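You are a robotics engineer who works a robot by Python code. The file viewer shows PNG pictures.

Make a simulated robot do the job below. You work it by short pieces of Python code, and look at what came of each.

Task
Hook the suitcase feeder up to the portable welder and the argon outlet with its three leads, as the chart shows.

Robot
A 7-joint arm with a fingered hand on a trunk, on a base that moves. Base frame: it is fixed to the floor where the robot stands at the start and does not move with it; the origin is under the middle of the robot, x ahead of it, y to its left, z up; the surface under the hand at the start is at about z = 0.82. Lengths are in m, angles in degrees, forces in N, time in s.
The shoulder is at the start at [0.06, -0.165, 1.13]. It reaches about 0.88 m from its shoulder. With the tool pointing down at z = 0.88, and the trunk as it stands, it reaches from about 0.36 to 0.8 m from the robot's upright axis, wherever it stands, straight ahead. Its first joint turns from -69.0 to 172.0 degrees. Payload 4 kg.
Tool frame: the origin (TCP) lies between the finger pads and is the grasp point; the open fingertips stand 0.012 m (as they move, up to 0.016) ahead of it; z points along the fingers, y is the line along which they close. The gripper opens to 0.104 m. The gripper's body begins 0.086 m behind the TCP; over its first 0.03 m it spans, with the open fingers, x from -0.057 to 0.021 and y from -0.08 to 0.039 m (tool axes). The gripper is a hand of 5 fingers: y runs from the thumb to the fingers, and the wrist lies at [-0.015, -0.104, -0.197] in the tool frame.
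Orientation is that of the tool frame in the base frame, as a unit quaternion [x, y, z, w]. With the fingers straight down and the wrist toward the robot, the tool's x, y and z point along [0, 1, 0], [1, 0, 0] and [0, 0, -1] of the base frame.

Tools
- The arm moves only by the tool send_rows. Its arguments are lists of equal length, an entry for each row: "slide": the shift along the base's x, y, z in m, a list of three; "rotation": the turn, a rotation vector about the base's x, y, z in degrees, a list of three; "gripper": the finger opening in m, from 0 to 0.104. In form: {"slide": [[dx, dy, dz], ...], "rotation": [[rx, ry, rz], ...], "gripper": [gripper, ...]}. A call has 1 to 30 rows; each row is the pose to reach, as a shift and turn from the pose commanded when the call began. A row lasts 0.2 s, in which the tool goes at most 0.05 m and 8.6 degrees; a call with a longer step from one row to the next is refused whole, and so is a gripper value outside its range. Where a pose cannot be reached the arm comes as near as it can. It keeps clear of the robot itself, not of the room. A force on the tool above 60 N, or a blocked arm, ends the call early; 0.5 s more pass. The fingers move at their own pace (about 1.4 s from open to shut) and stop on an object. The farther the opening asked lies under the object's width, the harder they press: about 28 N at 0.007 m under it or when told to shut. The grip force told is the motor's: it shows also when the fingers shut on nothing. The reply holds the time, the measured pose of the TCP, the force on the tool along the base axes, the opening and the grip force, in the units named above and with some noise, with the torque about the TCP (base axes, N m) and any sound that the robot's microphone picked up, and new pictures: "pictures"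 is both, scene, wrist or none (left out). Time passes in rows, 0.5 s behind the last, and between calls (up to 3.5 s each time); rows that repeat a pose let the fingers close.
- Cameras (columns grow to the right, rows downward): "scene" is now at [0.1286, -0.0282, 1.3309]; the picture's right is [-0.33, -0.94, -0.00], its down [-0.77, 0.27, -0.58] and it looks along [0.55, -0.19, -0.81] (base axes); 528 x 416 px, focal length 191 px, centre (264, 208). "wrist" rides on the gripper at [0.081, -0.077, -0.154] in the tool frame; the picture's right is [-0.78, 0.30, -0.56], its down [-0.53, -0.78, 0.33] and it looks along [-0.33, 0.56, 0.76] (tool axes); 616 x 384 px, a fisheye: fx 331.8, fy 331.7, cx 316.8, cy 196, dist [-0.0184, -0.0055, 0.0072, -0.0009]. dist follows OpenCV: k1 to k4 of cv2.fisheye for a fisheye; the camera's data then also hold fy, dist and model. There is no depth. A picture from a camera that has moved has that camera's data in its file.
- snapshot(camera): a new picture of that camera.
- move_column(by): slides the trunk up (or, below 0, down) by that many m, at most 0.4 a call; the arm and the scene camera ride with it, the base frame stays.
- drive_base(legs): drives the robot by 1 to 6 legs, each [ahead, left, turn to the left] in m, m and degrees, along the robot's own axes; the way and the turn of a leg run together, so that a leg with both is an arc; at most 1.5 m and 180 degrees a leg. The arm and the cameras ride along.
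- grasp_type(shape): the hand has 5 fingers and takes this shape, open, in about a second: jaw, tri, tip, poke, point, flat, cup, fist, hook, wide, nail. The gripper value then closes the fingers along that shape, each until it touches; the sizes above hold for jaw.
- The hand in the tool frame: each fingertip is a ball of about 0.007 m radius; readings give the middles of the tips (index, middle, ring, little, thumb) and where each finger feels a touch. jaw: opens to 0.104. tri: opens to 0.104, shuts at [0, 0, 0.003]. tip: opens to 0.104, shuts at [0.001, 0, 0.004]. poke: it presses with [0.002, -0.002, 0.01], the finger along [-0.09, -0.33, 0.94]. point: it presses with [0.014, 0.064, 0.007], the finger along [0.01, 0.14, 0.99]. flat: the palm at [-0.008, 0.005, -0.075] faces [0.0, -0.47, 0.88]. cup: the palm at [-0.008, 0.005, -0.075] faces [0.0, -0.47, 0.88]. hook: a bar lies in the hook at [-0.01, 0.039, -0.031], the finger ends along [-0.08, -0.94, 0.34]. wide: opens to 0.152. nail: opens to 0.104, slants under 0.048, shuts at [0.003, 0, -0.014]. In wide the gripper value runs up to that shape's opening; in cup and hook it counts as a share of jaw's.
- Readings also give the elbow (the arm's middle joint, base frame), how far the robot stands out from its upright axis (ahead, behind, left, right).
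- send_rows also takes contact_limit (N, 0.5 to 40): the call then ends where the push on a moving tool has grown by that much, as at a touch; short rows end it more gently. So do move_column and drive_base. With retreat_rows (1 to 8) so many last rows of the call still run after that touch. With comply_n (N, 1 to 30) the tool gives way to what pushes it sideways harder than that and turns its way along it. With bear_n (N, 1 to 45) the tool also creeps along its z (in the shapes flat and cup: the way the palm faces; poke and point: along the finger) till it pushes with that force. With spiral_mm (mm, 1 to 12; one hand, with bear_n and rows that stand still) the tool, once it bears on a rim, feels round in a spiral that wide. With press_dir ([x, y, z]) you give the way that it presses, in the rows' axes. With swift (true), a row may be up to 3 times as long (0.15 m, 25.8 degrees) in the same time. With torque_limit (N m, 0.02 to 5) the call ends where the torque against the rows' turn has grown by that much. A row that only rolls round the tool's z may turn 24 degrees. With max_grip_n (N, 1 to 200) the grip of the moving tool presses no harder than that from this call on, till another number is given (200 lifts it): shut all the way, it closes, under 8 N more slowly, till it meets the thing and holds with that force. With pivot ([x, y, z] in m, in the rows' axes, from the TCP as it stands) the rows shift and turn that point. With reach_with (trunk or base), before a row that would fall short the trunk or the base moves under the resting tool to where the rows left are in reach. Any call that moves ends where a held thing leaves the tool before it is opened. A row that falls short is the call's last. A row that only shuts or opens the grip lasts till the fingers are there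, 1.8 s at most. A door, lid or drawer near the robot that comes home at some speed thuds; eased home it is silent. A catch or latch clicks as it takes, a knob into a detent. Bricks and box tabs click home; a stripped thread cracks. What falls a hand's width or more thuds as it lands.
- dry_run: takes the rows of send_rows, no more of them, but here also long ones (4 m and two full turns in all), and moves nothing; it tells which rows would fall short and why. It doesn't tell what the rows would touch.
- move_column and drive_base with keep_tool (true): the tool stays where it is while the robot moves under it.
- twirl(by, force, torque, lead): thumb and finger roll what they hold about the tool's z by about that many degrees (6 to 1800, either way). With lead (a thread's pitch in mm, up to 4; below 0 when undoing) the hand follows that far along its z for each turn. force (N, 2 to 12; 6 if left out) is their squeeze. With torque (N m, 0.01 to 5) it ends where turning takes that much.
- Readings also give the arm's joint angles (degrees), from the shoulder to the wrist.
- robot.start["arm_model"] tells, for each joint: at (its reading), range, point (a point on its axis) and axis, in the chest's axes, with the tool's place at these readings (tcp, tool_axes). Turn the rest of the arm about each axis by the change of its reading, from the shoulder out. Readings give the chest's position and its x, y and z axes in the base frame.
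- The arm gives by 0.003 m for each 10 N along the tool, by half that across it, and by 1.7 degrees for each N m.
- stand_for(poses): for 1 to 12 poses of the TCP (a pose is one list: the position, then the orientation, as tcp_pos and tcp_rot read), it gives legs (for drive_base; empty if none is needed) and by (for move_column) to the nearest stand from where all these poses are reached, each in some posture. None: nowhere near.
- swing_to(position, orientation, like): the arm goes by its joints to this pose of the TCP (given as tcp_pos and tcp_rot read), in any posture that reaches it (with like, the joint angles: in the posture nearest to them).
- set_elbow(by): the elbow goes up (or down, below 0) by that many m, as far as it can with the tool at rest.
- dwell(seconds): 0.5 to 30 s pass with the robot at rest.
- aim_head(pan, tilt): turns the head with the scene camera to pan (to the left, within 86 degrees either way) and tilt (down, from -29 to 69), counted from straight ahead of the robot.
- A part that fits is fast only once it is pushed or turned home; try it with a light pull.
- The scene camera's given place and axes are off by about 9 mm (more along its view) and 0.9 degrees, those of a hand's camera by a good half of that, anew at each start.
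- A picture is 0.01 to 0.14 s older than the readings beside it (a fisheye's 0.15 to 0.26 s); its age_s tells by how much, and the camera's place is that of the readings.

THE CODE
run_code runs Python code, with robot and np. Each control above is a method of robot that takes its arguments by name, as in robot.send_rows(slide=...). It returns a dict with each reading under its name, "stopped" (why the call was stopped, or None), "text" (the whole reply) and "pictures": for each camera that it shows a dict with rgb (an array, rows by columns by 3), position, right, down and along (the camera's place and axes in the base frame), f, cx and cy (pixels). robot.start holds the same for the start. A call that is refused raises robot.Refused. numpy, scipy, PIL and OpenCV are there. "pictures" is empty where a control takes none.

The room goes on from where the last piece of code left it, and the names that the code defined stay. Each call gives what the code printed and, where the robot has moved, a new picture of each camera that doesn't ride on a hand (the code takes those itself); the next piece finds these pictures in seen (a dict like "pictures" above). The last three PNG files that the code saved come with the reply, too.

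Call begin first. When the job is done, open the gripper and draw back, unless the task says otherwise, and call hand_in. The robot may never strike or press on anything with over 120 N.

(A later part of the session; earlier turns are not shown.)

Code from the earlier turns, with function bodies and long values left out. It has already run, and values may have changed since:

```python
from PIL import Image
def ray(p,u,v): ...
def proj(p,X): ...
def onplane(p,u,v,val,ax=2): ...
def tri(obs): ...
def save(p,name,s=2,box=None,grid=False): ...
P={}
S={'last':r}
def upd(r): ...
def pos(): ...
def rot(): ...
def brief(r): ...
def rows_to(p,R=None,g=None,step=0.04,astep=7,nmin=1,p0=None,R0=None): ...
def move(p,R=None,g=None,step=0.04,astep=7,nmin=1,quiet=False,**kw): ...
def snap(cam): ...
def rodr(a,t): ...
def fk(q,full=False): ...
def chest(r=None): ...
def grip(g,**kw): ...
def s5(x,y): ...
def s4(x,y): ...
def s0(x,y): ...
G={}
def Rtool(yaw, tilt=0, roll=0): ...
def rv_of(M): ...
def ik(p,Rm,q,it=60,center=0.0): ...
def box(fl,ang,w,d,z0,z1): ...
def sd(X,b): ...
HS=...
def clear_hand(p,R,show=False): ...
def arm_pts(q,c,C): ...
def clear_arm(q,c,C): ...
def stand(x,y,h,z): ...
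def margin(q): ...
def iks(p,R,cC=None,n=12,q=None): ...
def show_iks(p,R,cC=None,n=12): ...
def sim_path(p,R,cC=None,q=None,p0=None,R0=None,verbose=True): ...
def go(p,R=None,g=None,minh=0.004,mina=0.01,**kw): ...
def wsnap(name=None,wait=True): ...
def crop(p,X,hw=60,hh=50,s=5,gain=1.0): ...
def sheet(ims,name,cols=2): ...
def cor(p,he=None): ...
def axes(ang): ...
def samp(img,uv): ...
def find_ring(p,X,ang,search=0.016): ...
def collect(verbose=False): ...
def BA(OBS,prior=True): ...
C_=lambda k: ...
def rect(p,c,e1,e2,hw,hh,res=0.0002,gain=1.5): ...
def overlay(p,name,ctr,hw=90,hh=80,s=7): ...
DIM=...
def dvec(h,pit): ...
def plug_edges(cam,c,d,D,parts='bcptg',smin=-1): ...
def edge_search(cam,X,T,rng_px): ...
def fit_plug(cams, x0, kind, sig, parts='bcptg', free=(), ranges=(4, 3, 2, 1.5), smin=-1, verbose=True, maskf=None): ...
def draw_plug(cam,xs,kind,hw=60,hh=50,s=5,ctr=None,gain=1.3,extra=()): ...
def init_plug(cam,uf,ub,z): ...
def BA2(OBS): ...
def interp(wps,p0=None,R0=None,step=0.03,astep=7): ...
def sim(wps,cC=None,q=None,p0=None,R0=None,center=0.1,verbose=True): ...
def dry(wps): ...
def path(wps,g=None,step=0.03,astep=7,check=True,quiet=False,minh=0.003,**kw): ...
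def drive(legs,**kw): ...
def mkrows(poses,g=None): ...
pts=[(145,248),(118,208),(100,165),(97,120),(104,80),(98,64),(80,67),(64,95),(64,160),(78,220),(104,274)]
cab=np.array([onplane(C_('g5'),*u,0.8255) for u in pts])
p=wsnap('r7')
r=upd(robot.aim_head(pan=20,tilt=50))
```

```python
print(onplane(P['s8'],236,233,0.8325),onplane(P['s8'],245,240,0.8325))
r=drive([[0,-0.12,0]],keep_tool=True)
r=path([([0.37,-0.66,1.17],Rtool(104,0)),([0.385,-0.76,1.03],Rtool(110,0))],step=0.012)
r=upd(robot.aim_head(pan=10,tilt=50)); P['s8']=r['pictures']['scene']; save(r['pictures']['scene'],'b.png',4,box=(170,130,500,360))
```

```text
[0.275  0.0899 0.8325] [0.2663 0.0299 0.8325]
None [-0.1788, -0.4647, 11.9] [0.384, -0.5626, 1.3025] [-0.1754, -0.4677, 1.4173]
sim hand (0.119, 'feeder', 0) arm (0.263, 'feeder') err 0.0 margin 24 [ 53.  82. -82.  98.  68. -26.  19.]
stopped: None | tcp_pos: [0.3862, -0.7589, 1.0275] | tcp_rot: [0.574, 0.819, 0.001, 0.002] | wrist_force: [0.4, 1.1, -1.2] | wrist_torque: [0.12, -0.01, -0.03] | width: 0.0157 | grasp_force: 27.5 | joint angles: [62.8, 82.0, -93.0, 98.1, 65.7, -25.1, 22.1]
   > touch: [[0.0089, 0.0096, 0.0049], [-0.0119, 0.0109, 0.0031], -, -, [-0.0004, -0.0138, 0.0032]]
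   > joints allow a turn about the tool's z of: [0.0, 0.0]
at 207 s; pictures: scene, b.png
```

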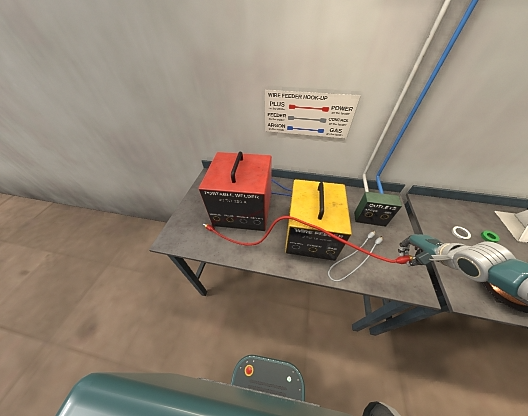

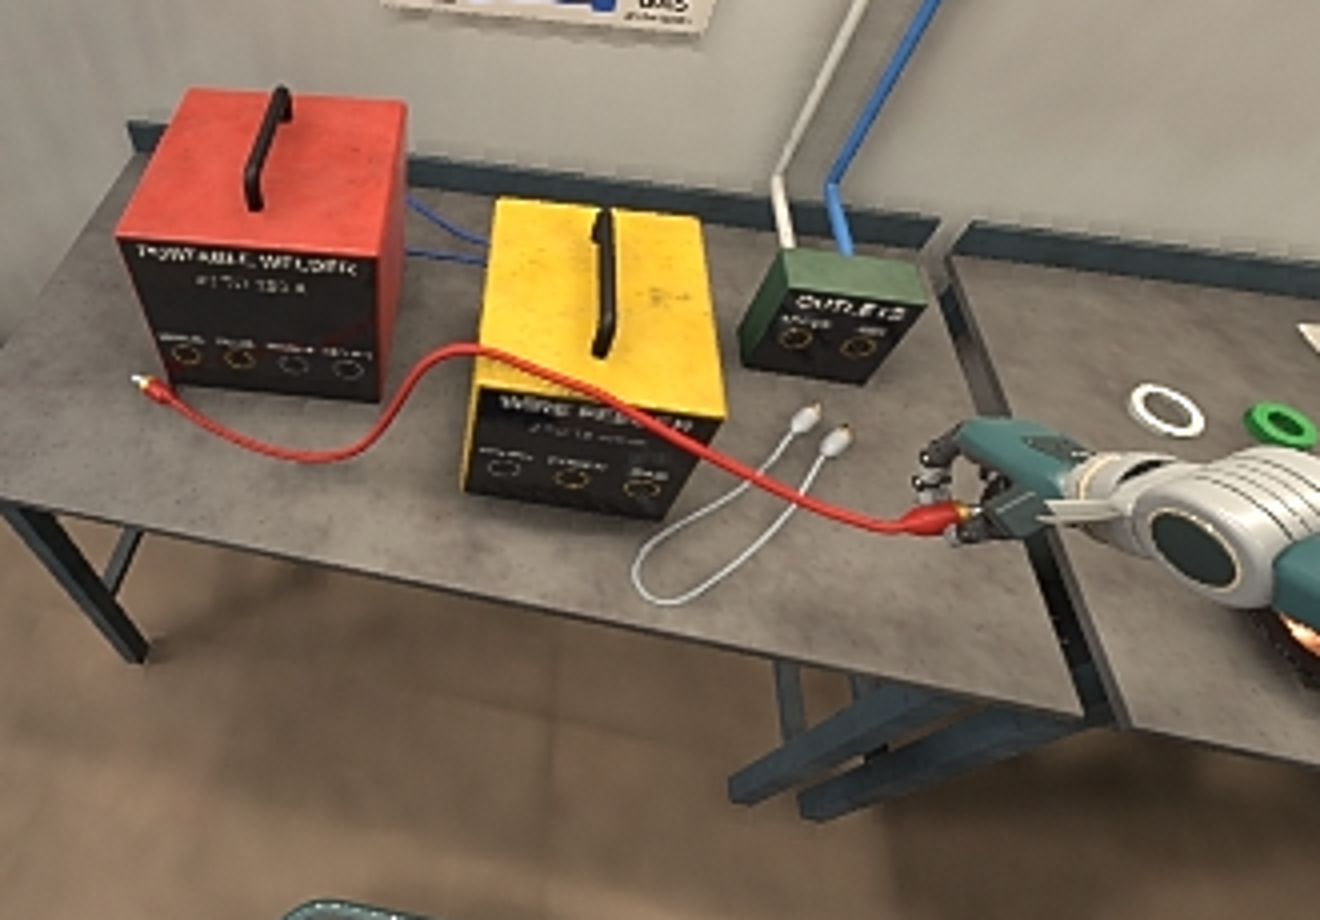

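```python
p=wsnap('r8'); save(p,'a.png',2)
r=path([([0.33,-0.77,0.98],Rtool(104,0))],step=0.01)
r=upd(robot.aim_head(pan=10,tilt=50)); P['s9']=r['pictures']['scene']; save(r['pictures']['scene'],'b.png',4,box=(170,130,500,360))
p=wsnap('r9'); save(p,'c.png',2)
```

```text
sim hand (0.148, 'feeder', 5) arm (0.26, 'feeder') err 0.0 margin 41 [ 46.  85. -87. 103.  35. -21.  55.]
stopped: None | tcp_pos: [0.3297, -0.77, 0.9803] | tcp_rot: [0.614, 0.789, 0.0, 0.0] | wrist_force: [0.7, 2.8, -0.1] | wrist_torque: [0.11, -0.01, -0.04] | width: 0.0143 | grasp_force: 27.8 | joint angles: [51.3, 85.0, -92.8, 103.5, 34.1, -20.6, 56.0]
   > touch: [[0.0067, 0.0109, 0.0065], [-0.0046, 0.0108, 0.0069], -, -, [0.0006, -0.0116, 0.0034]]
   > joints allow a turn about the tool's z of: [160.0, 0.0]
at 215 s; pictures: scene, a.png, b.png, c.png
```

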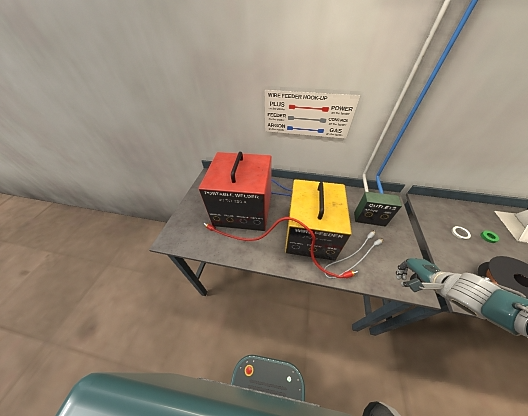

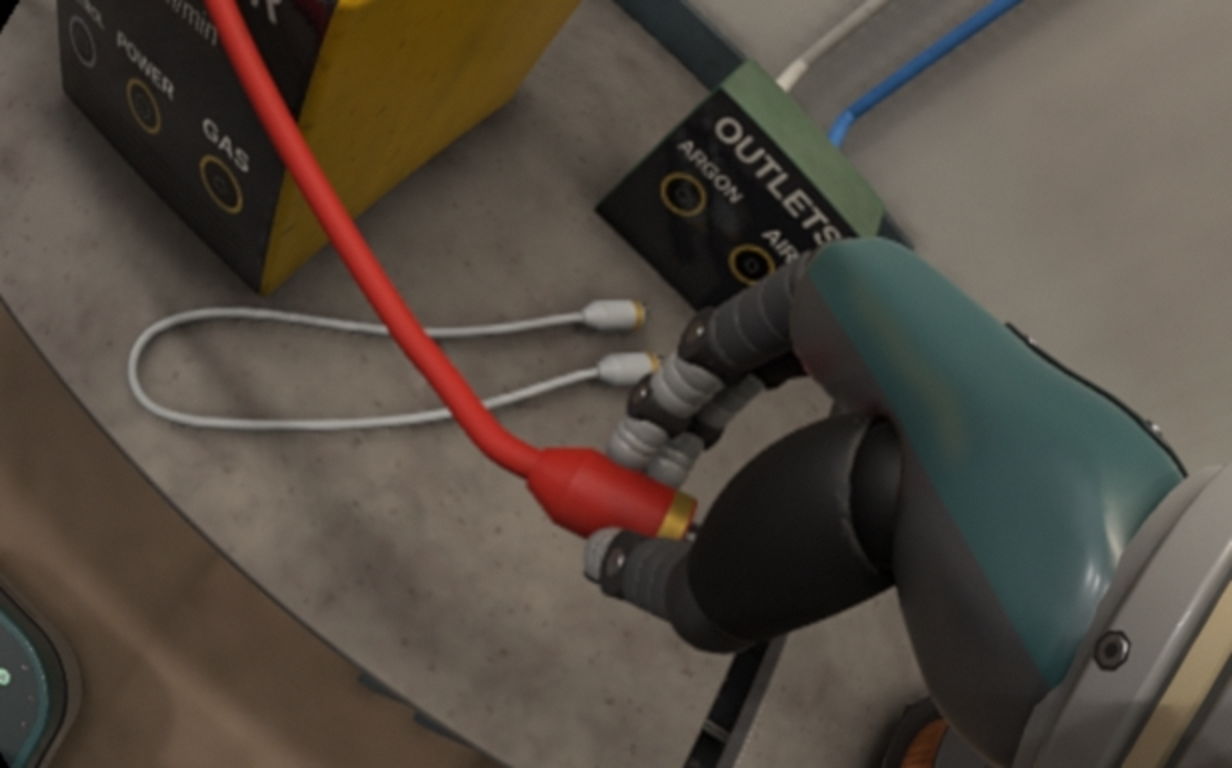

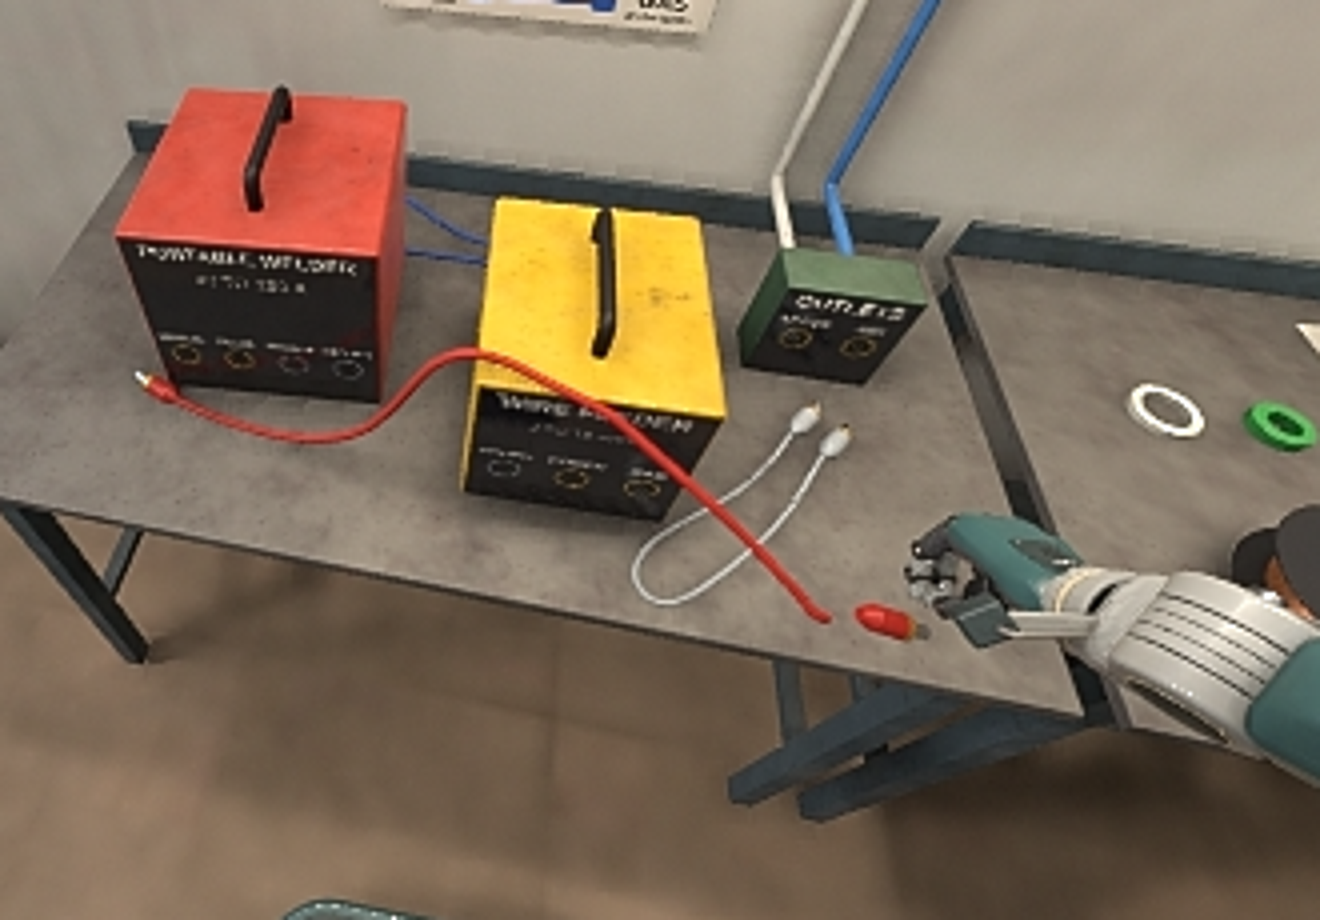

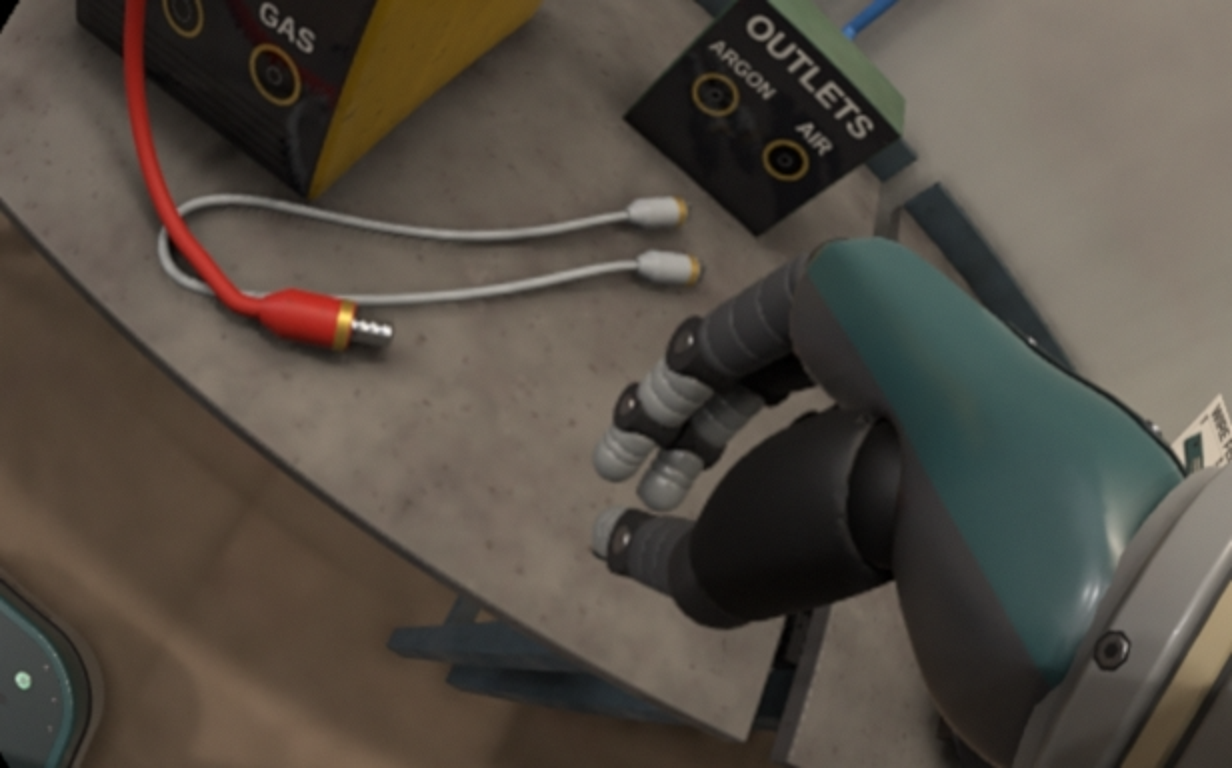

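```python
r=grip(0.04,max_grip_n=15)
r=path([([0.40,-0.76,0.93],Rtool(80,10))]); p=wsnap('r10'); save(p,'a.png',2,grid=40)
r=upd(robot.aim_head(pan=5,tilt=55)); P['s9']=r['pictures']['scene']; save(r['pictures']['scene'],'b.png',4,box=(150,110,480,340))
xA=init_plug(C_('r9'),(177,163),(131,155),0.8325); print(xA)
```

```text
sim hand (0.132, 'feeder', 21) arm (0.2, 'feeder') err 0.0 margin 45 [ 40.  71. -78.  87.  30. -26.  81.]
stopped: None | tcp_pos: [0.4002, -0.7605, 0.9307] | tcp_rot: [0.765, 0.638, 0.069, -0.059] | wrist_force: [0.6, 0.2, 0.8] | wrist_torque: [-0.02, -0.02, 0.0] | width: 0.0392 | grasp_force: 0.1 | joint angles: [47.2, 71.4, -88.5, 87.5, 26.5, -24.2, 87.6]
   > joints allow a turn about the tool's z of: [160.0, -110.0]
[  0.3763  -0.6561   0.8325 -50.2448   0.    ]
at 220 s; pictures: scene, a.png, b.png
```

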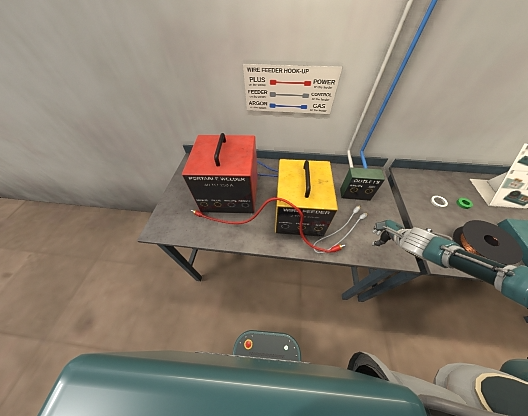

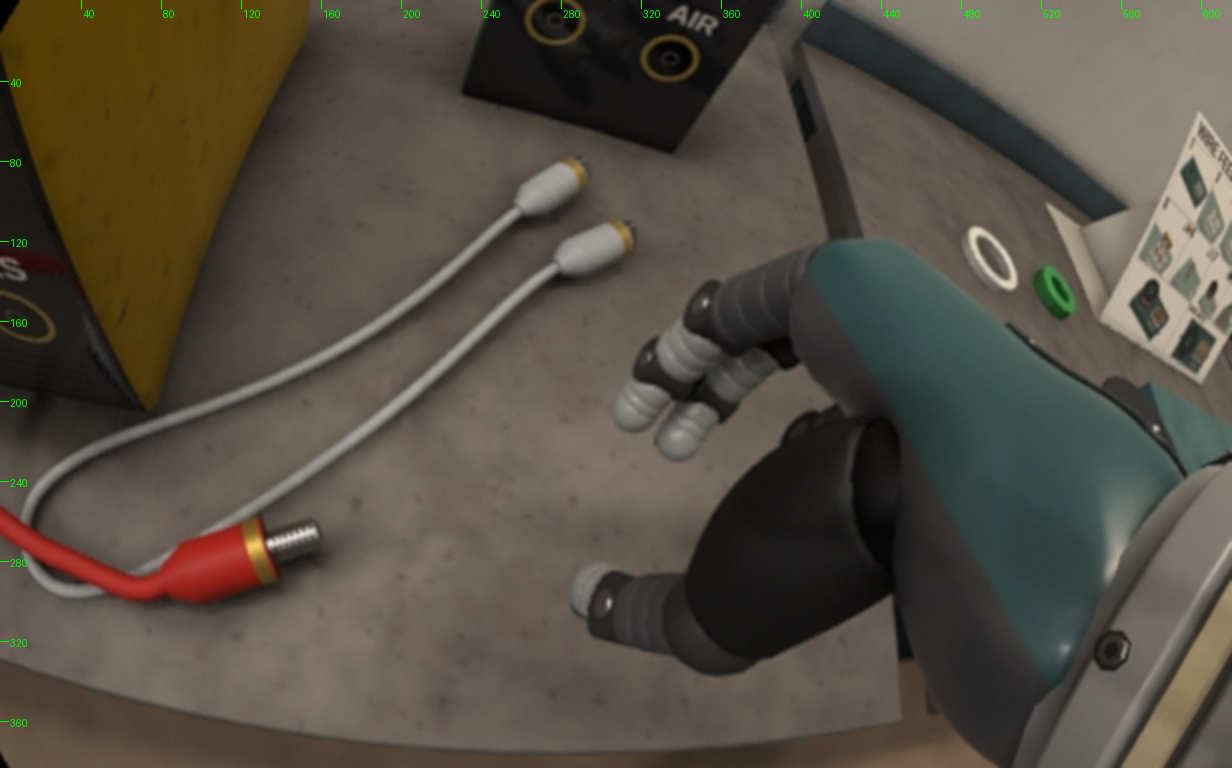

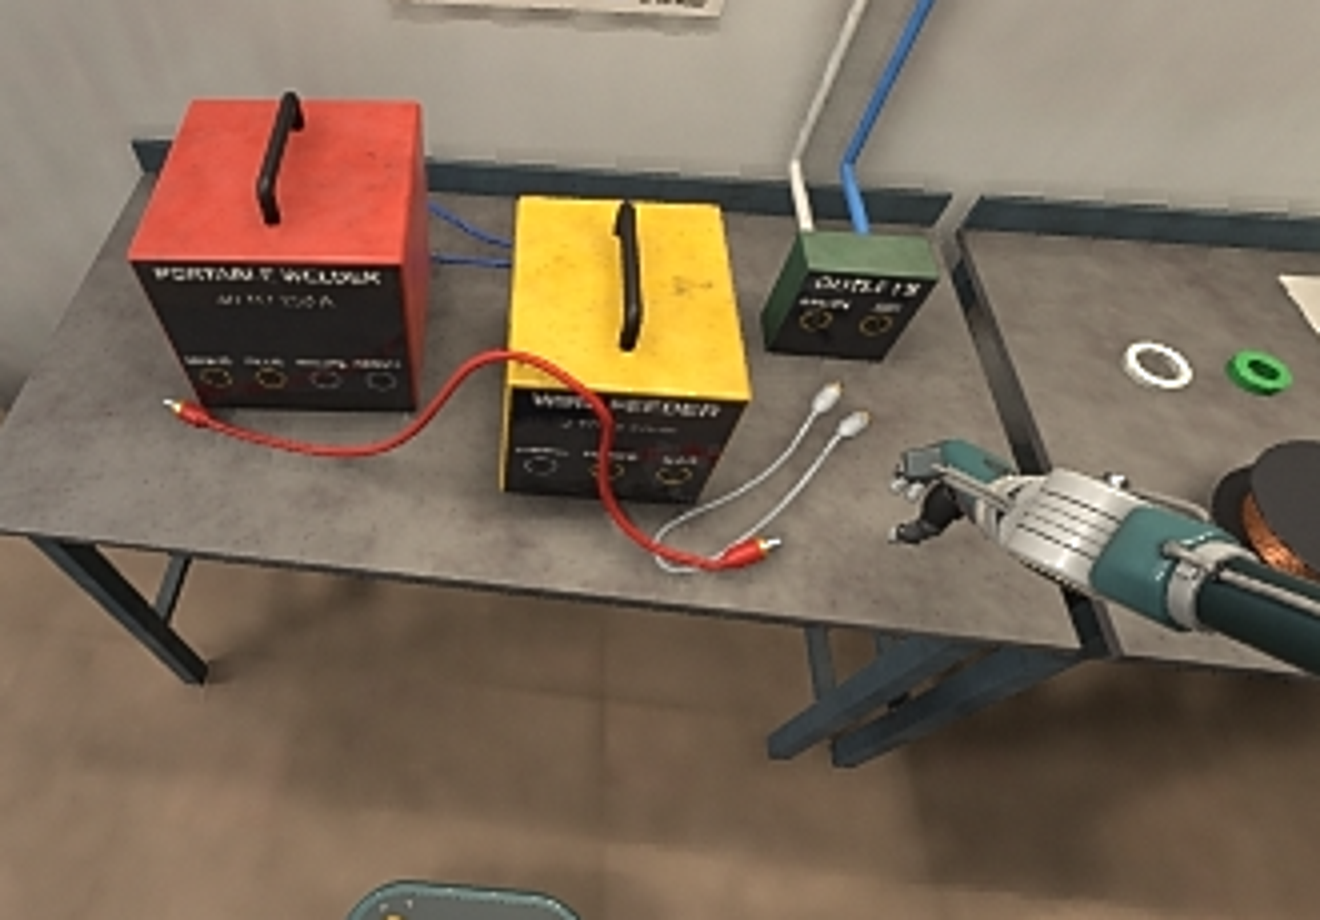

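```python
xB=init_plug(P['s9'],(194.5,212),(202,215.5),0.8325); print(xB)
def best_stand(poses,xs,ys,hs,zs,qs=([35,35,-50,100,0,-70,110],),top=6):
    out=[]
    for x in xs:
      for y in ys:
        for h in hs:
          for z in zs:
            c,C=stand(x,y,h,z)
            for qi in qs:
                q=np.array(qi,float); mg=99; ca=9; Q=[]
                for p,R in poses:
                    q,e=ik(C.T@(np.array(p)-c),C.T@R.as_matrix(),q,it=25,center=0.05)
                    if e>1e-3: mg=-1;break
                    mg=min(mg,margin(q),abs(q[5])+10,q[3]-15); ca=min(ca,clear_arm(q,c,C)[0]); Q.append(np.round(q))
                if mg>0 and ca>0.015: out.append((round(mg),ca,(x,y,h,z),Q))
    out.sort(key=lambda t:-t[0])
    for o in out[:top]: print(o[:3],*o[3])
    return out
o=best_stand([([0.31,0.03,0.835],Rtool(75,30)),([0.38,-0.07,0.895],Rtool(14,30))],[-0.35,-0.28,-0.2],[-0.1,0,0.1,0.2],[12],[1.15,1.28,1.4])
```

```text
[ 0.3506  0.0477  0.8325 80.1161  0.    ]
(36, 0.08, (-0.28, 0, 12, 1.4)) [ 26.  29. -59.  73.  -2. -34. 104.] [ 27.  13. -34.  66. -22. -78. 131.]
(36, 0.08, (-0.2, 0.1, 12, 1.4)) [ 11.  45. -53.  90.  -9. -31. 112.] [  9.  28. -29.  90. -17. -79. 130.]
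(35, 0.08, (-0.28, 0.1, 12, 1.4)) [ 23.  41. -58.  76.   4. -25. 102.] [ 22.  24. -29.  72. -15. -73. 127.]
(35, 0.08, (-0.28, 0.2, 12, 1.28)) [ 23.  64. -53.  95.  26. -27.  91.] [ 24.  47. -32.  91.   6. -80. 124.]
(34, 0.08, (-0.35, 0.2, 12, 1.28)) [ 37.  57. -62.  80.  42. -24.  76.] [ 37.  41. -37.  73.   7. -74. 119.]
(33, 0.08, (-0.35, 0.1, 12, 1.28)) [ 36.  46. -57.  83.  27. -36.  85.] [ 39.  30. -38.  73.  -1. -82. 122.]
at 220 s; pictures: none, as the robot has not moved
```

```python
r=path([([0.40,-0.72,1.0],Rtool(70,25))],quiet=True)
r=drive([[-0.17,0,0],[0,0.62,0]])
r=path([([0.29,0.0,0.90],Rtool(70,30))]); p=wsnap('r11'); save(p,'a.png',2,grid=40)
r=upd(robot.aim_head(pan=-15,tilt=50)); save(r['pictures']['scene'],'b.png',4,box=(150,110,480,340))
```

```text
sim hand (0.125, 'feeder', 2) arm (0.206, 'feeder') err 0.0 margin 45 [ 38.  77. -74.  99.  24. -26. 104.]
drive clearance (0.132, 'feeder') (0.227, 'feeder')
None [-0.4687, 0.0976, 11.9] [0.1096, -0.1566, 0.9991] [-0.4688, 0.0952, 1.418]
sim hand (0.053, 'welder', 5) arm (0.188, 'welder') err 0.0 margin 34 [ 52.  29. -77.  36.  55. -14.  67.]
stopped: None | tcp_pos: [0.2929, 0.0014, 0.9012] | tcp_rot: [0.79, 0.556, 0.211, -0.147] | wrist_force: [-0.1, -0.1, -0.5] | wrist_torque: [0.05, 0.02, 0.01] | width: 0.0392 | grasp_force: 0.1 | joint angles: [57.2, 29.5, -94.0, 37.0, 56.4, -10.6, 80.0]
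   > joints allow a turn about the tool's z of: [50.0, 0.0]
at 230 s; pictures: scene, a.png, b.png
```

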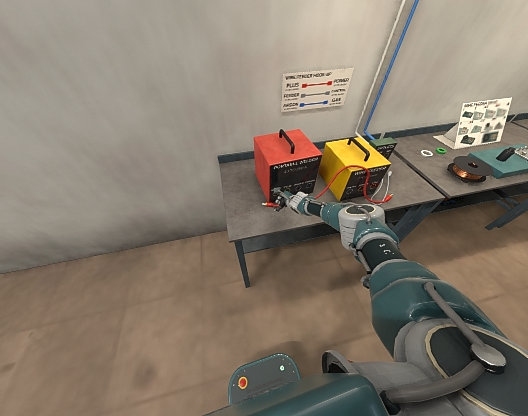

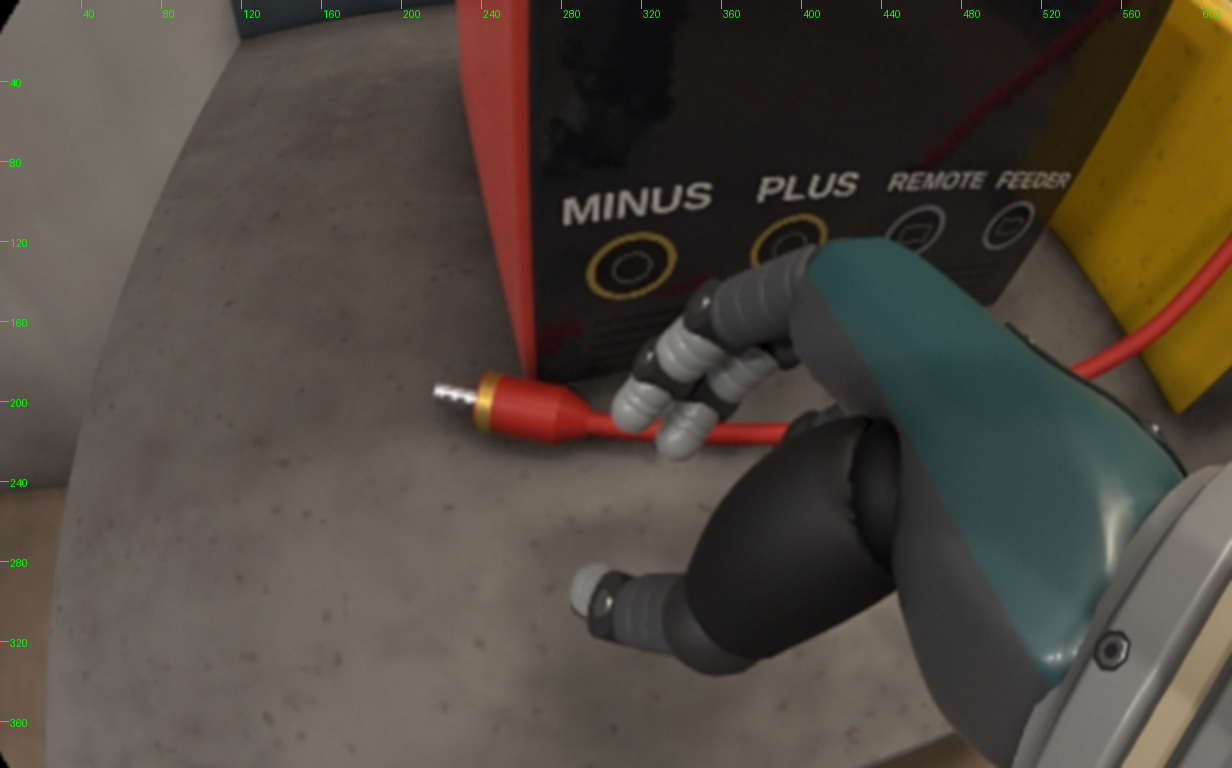

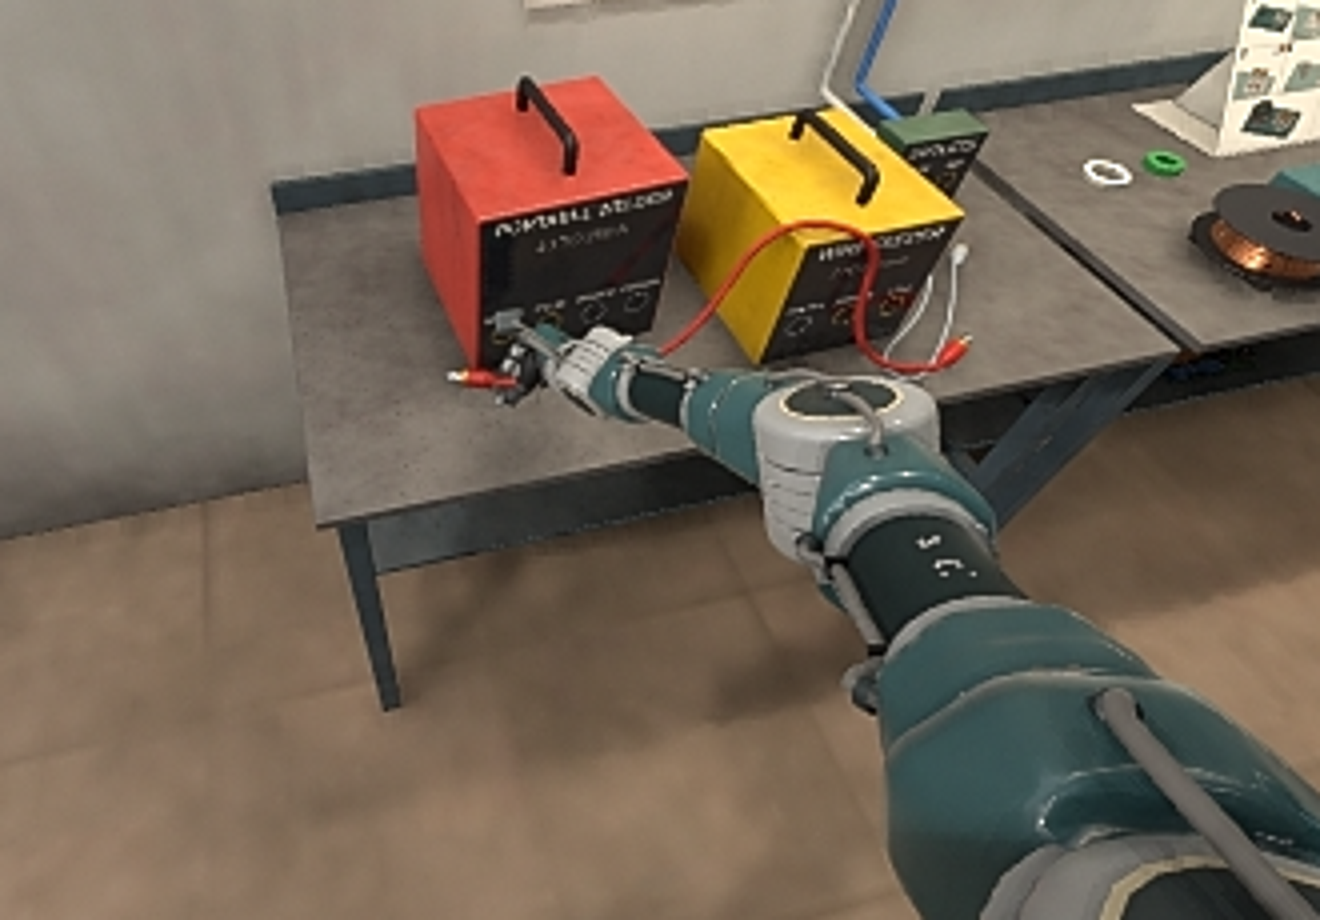

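```python
r=drive([[0.17,0,0]],keep_tool=True)
r=path([([0.30,0.01,0.88],Rtool(78,30))],quiet=True); p=wsnap('r12')
xB=init_plug(C_('r11'),(240,200),(294,211),0.8325); print(xB)
xB,_=fit_plug([C_('r11'),C_('r12')],xB,'red',[.005,.005,.001,5,2],parts='bcg',ranges=(6,4,3,2,1.5))
sheet([draw_plug(C_(k),xB,'red',70,50,5) for k in ['r11','r12']],'a.png')
gp=xB[:3]-0.021*dvec(xB[3],0); print(gp,clear_hand(gp+[0,0,0.002],Rtool(xB[3],30)))
n,v,z=axes(14); print((G['PLUS']-gp)@n)
```

```text
None [-0.3122, 0.1334, 11.9] [0.2859, 0.0014, 0.902] [-0.3093, 0.1322, 1.4182]
sim hand (0.036, 'welder', 5) arm (0.169, 'table') err 0.0 margin 63 [ 32.  50. -68.  75.  14. -18. 100.]
[ 0.3697  0.0574  0.8325 77.4373  0.    ]
red [ 0.3702  0.057   0.8327 78.1748  0.217 ] sd [0.0005 0.0002 0.0007 0.7099 0.9735] {} rms 0.66
[0.3659 0.0364 0.8327] {'welder': (-0.034, 5), 'table': (-0.002, 1), 'hW': (0.167, 20)}
0.011689175538323465
at 235 s; pictures: scene, a.png
```

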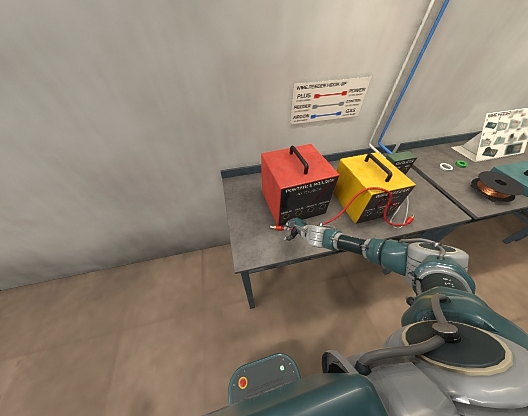

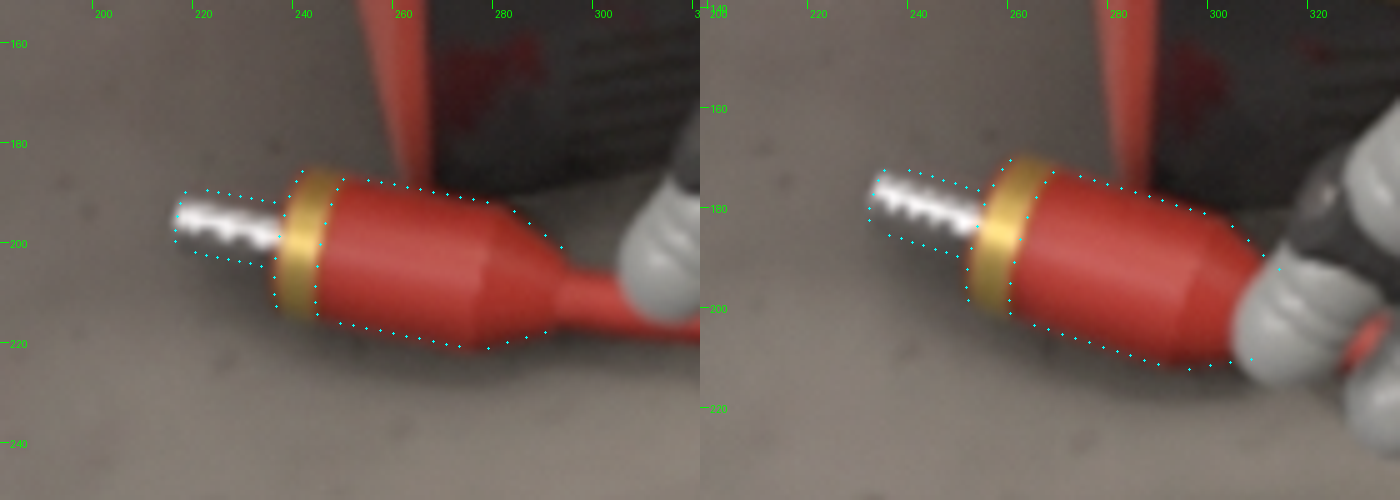

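```python
for uv in [(300,212),(355,217),(390,218),(540,186)]:
    X=onplane(C_('r11'),*uv,0.8255); print(X,(G['PLUS']-X)@n)
r=grip(0.025)
r=path([([0.30,-0.10,0.90],Rtool(90,20))],quiet=True); p=wsnap('r13'); save(p,'a.png',2,grid=40)
```

```text
[0.3627 0.0059 0.8255] 0.02209694923041463
[ 0.358  -0.0416  0.8255] 0.03819908381350752
[ 0.3569 -0.0735  0.8255] 0.046978671311876094
[ 0.3977 -0.2795  0.8255] 0.05724489630577919
sim hand (0.041, 'welder', 5) arm (0.172, 'welder') err 0.0 margin 39 [  59.   60. -108.   71.   42.   -2.   79.]
at 239 s; pictures: scene, a.png
```

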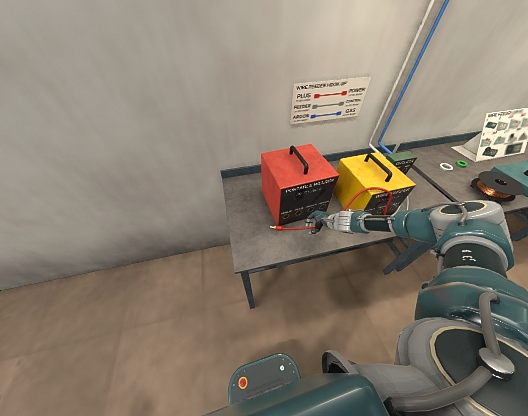

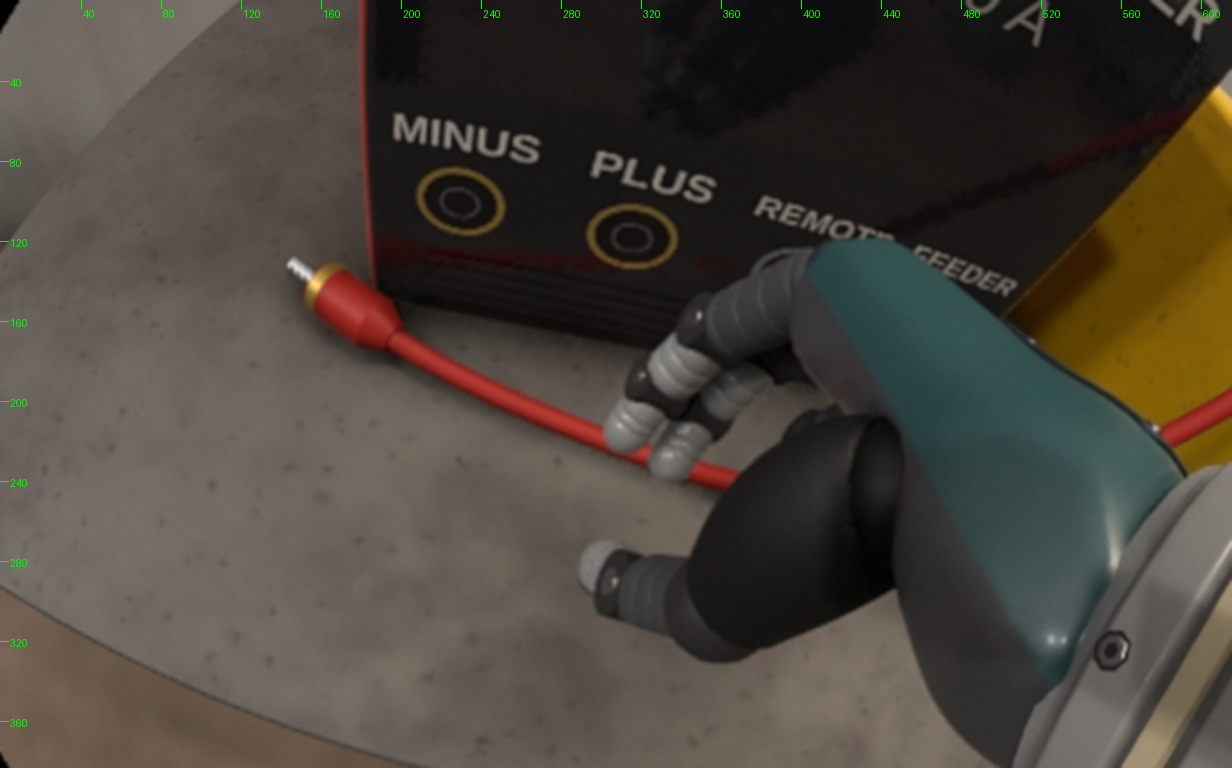

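```python
def tool_cam(p):
    c=cor(p); Ri=p['rot'].inv(); q=dict(c); q['position']=Ri.apply(c['position']-p['tcp'])
    for k in('right','down','along'): q[k]=Ri.apply(c[k])
    return q
tc=tool_cam(P['r13']); print(tc['position'])
for uv in [(312,215),(325,192),(350,159),(415,140)]: print(onplane(tc,*uv,0.009,ax=0),onplane(tc,*uv,0.012,ax=0))
for uv in [(300,282),(360,315)]: print('thumb',onplane(tc,*uv,0.0,ax=0))
for uv in [(200,172),(250,199),(300,218),(365,238)]:
    X=onplane(C_('r13'),*uv,0.8255); print(X,(G['PLUS']-X)@n)
```

```text
[ 0.0762 -0.0795 -0.151 ]
[0.009  0.0166 0.001 ] [ 0.012   0.0123 -0.0058]
[ 0.009   0.031  -0.0052] [ 0.012   0.0261 -0.0117]
[ 0.009   0.0482 -0.0224] [ 0.012   0.0424 -0.0281]
[ 0.009   0.0293 -0.0759] [ 0.012   0.0244 -0.0792]
thumb [ 0.     -0.0216  0.0051]
thumb [ 0.     -0.0443 -0.0535]
[0.3615 0.0114 0.8255] 0.021934227754187876
[ 0.3567 -0.0397  0.8255] 0.03902091007921358
[ 0.3585 -0.085   0.8255] 0.04819313441328866
[ 0.3646 -0.144   0.8255] 0.05657918847777655
at 239 s; pictures: none, as the robot has not moved
```

```python
HS[3]=[0.010,0.03,-0.008,0.008];HS[4]=[-0.009,0.03,-0.008,0.008];HS[5]=[0.011,0.046,-0.026,0.009];HS[6]=[-0.009,0.046,-0.026,0.009]; HS[7]=[0.008,0.025,-0.075,0.016]
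r=upd(robot.grasp_type(shape='tip')); r=grip(0.026)
Rp=Rtool(xB[3],-38); pin=xB[:3]+0.012*dvec(xB[3],0); tp=pin-Rp.apply([0,0,0.004]); print(pin,tp,clear_hand(tp,Rp))
r=path([([0.29,0.02,0.92],Rtool(80,0)),([0.31,0.09,0.90],Rp),(tp+[0,0.012,0.04],Rp)])
p=wsnap('r14'); Image.fromarray(draw_plug(cor(p),xB,'red',100,80,5)).save('a.png'); save(p,'b.png',1.5)
```

```text
[0.3726 0.0687 0.8327] [0.3731 0.0711 0.8358] {'table': (-0.001, 0), 'welder': (0.008, 1), 'hW': (0.204, 9)}
sim hand (0.02, 'welder', 1) arm (0.133, 'welder') err 0.0141 margin 2 [ 55.  -8. -81.   4.  12. -61.  59.]
Traceback (most recent call last):
  File "code48", line 5, in <module>
    r=path([([0.29,0.02,0.92],Rtool(80,0)),([0.31,0.09,0.90],Rp),(tp+[0,0.012,0.04],Rp)])
  File "code32", line 28, in path
    if h<minh or a<0.005 or not t.startswith('every'): raise Exception(t)
                                                       ^^^^^^^^^^^^^^^^^^
Exception: would fall short: row 5 (row 5: joint 4 at its end (1 is at the shoulder); short by 0.013 m and 0.0 degrees; the last pose is in reach with the trunk moved by -0.15 m; with reach_with the robot looks for a place from which the rows are in reach)
at 241 s; pictures: scene
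```

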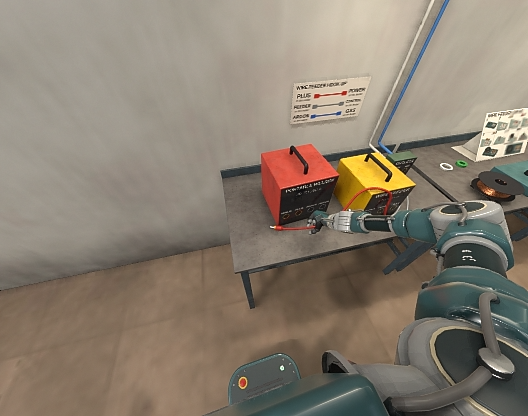

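```python
r=upd(robot.move_column(by=-0.08,keep_tool=True)); r=drive([[0.06,0.06,0]],keep_tool=True)
r=path([([0.29,0.02,0.92],Rtool(80,0)),([0.31,0.09,0.90],Rp),(tp+[0,0.012,0.04],Rp)])
p=wsnap('r14'); Image.fromarray(draw_plug(cor(p),xB,'red',100,80,5)).save('a.png'); save(p,'b.png',1.5)
```

```text
None [-0.2693, 0.2038, 11.7] [0.3012, -0.0981, 0.9002] [-0.2643, 0.202, 1.3388]
sim hand (0.02, 'welder', 1) arm (0.118, 'welder') err 0.0 margin 16 [ 58.  26. -89.  66.  20. -88.  66.]
stopped: None | tcp_pos: [0.3722, 0.0836, 0.8762] | tcp_rot: [0.735, 0.596, -0.251, 0.205] | wrist_force: [-0.1, 0.0, 0.2] | wrist_torque: [-0.02, 0.02, 0.0] | width: 0.026 | grasp_force: 0.0 | joint angles: [74.8, 23.0, -121.0, 67.6, 42.5, -79.7, 80.9]
   > joints allow a turn about the tool's z of: [50.0, -110.0]
at 250 s; pictures: scene, a.png, b.png
```

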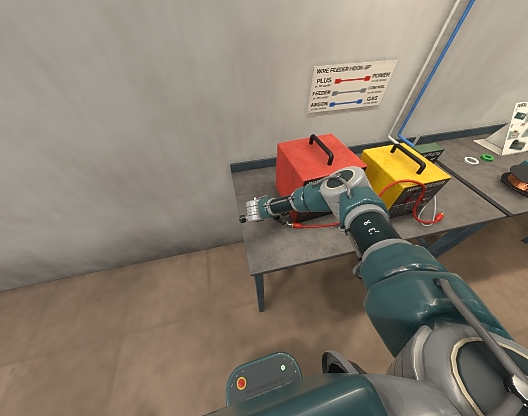

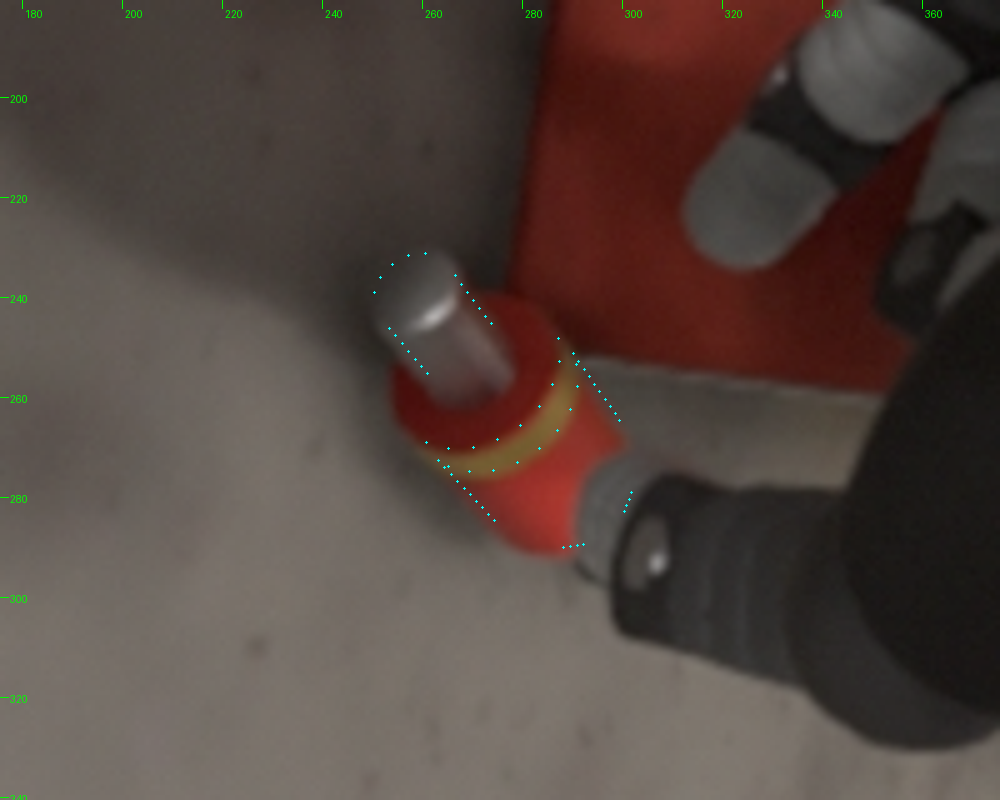

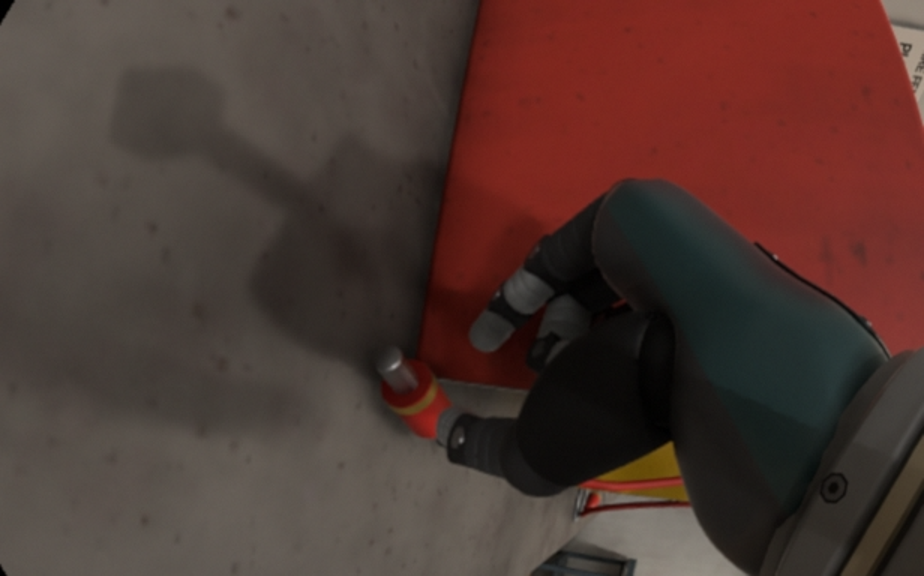

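```python
DIM['red'].update(rp=0.006)
def armclr(): return clear_arm(np.array(S['last']['joint angles']),*chest())
print(armclr())
r=move(tp+[0,0,0.0],Rp,step=0.004,contact_limit=4); print(armclr())
r=grip(0.004,max_grip_n=8); brief(r)
r=move(pos()+[-0.085,-0.012,0.002],Rp,step=0.005,contact_limit=8)
r=grip(0.03); r=move(pos()+[0,0.012,0.045],Rp,quiet=True)
p=wsnap('r15'); save(p,'b.png',2,grid=40)
```

```text
(0.118, 'welder')
stopped: None | tcp_pos: [0.3725, 0.0719, 0.8369] | tcp_rot: [0.733, 0.595, -0.255, 0.207] | wrist_force: [1.0, -0.7, -0.6] | wrist_torque: [-0.01, 0.01, 0.01] | width: 0.026 | grasp_force: 0.1 | joint angles: [69.7, 20.9, -121.0, 59.9, 40.6, -75.6, 80.6]
   > joints allow a turn about the tool's z of: [40.0, -100.0]
(0.114, 'welder')
stopped: None | tcp_pos: [0.3725, 0.0718, 0.8371] | tcp_rot: [0.734, 0.595, -0.255, 0.207] | wrist_force: [-0.4, 0.0, -0.3] | wrist_torque: [0.01, 0.02, 0.01] | width: 0.0087 | grasp_force: 7.9 | joint angles: [69.7, 20.9, -121.0, 60.0, 40.6, -75.6, 80.6]
   > mean force: [0.1, 0.0, -0.01]
   > touch: [[0.0015, 0.0046, 0.0035], -, -, -, [0.0006, -0.0066, 0.004]]
   > joints allow a turn about the tool's z of: [40.0, -100.0]
stopped: None | tcp_pos: [0.2866, 0.058, 0.8399] | tcp_rot: [0.733, 0.597, -0.253, 0.205] | wrist_force: [-0.4, -0.5, 0.1] | wrist_torque: [0.01, -0.02, 0.01] | width: 0.0091 | grasp_force: 8.3 | joint angles: [72.1, 28.9, -125.1, 83.4, 37.0, -85.1, 93.4]
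   > touch: [[0.0019, 0.0054, 0.0049], -, -, -, [0.002, -0.0068, 0.0043]]
   > joints allow a turn about the tool's z of: [80.0, -150.0]
at 262 s; pictures: scene, b.png
```

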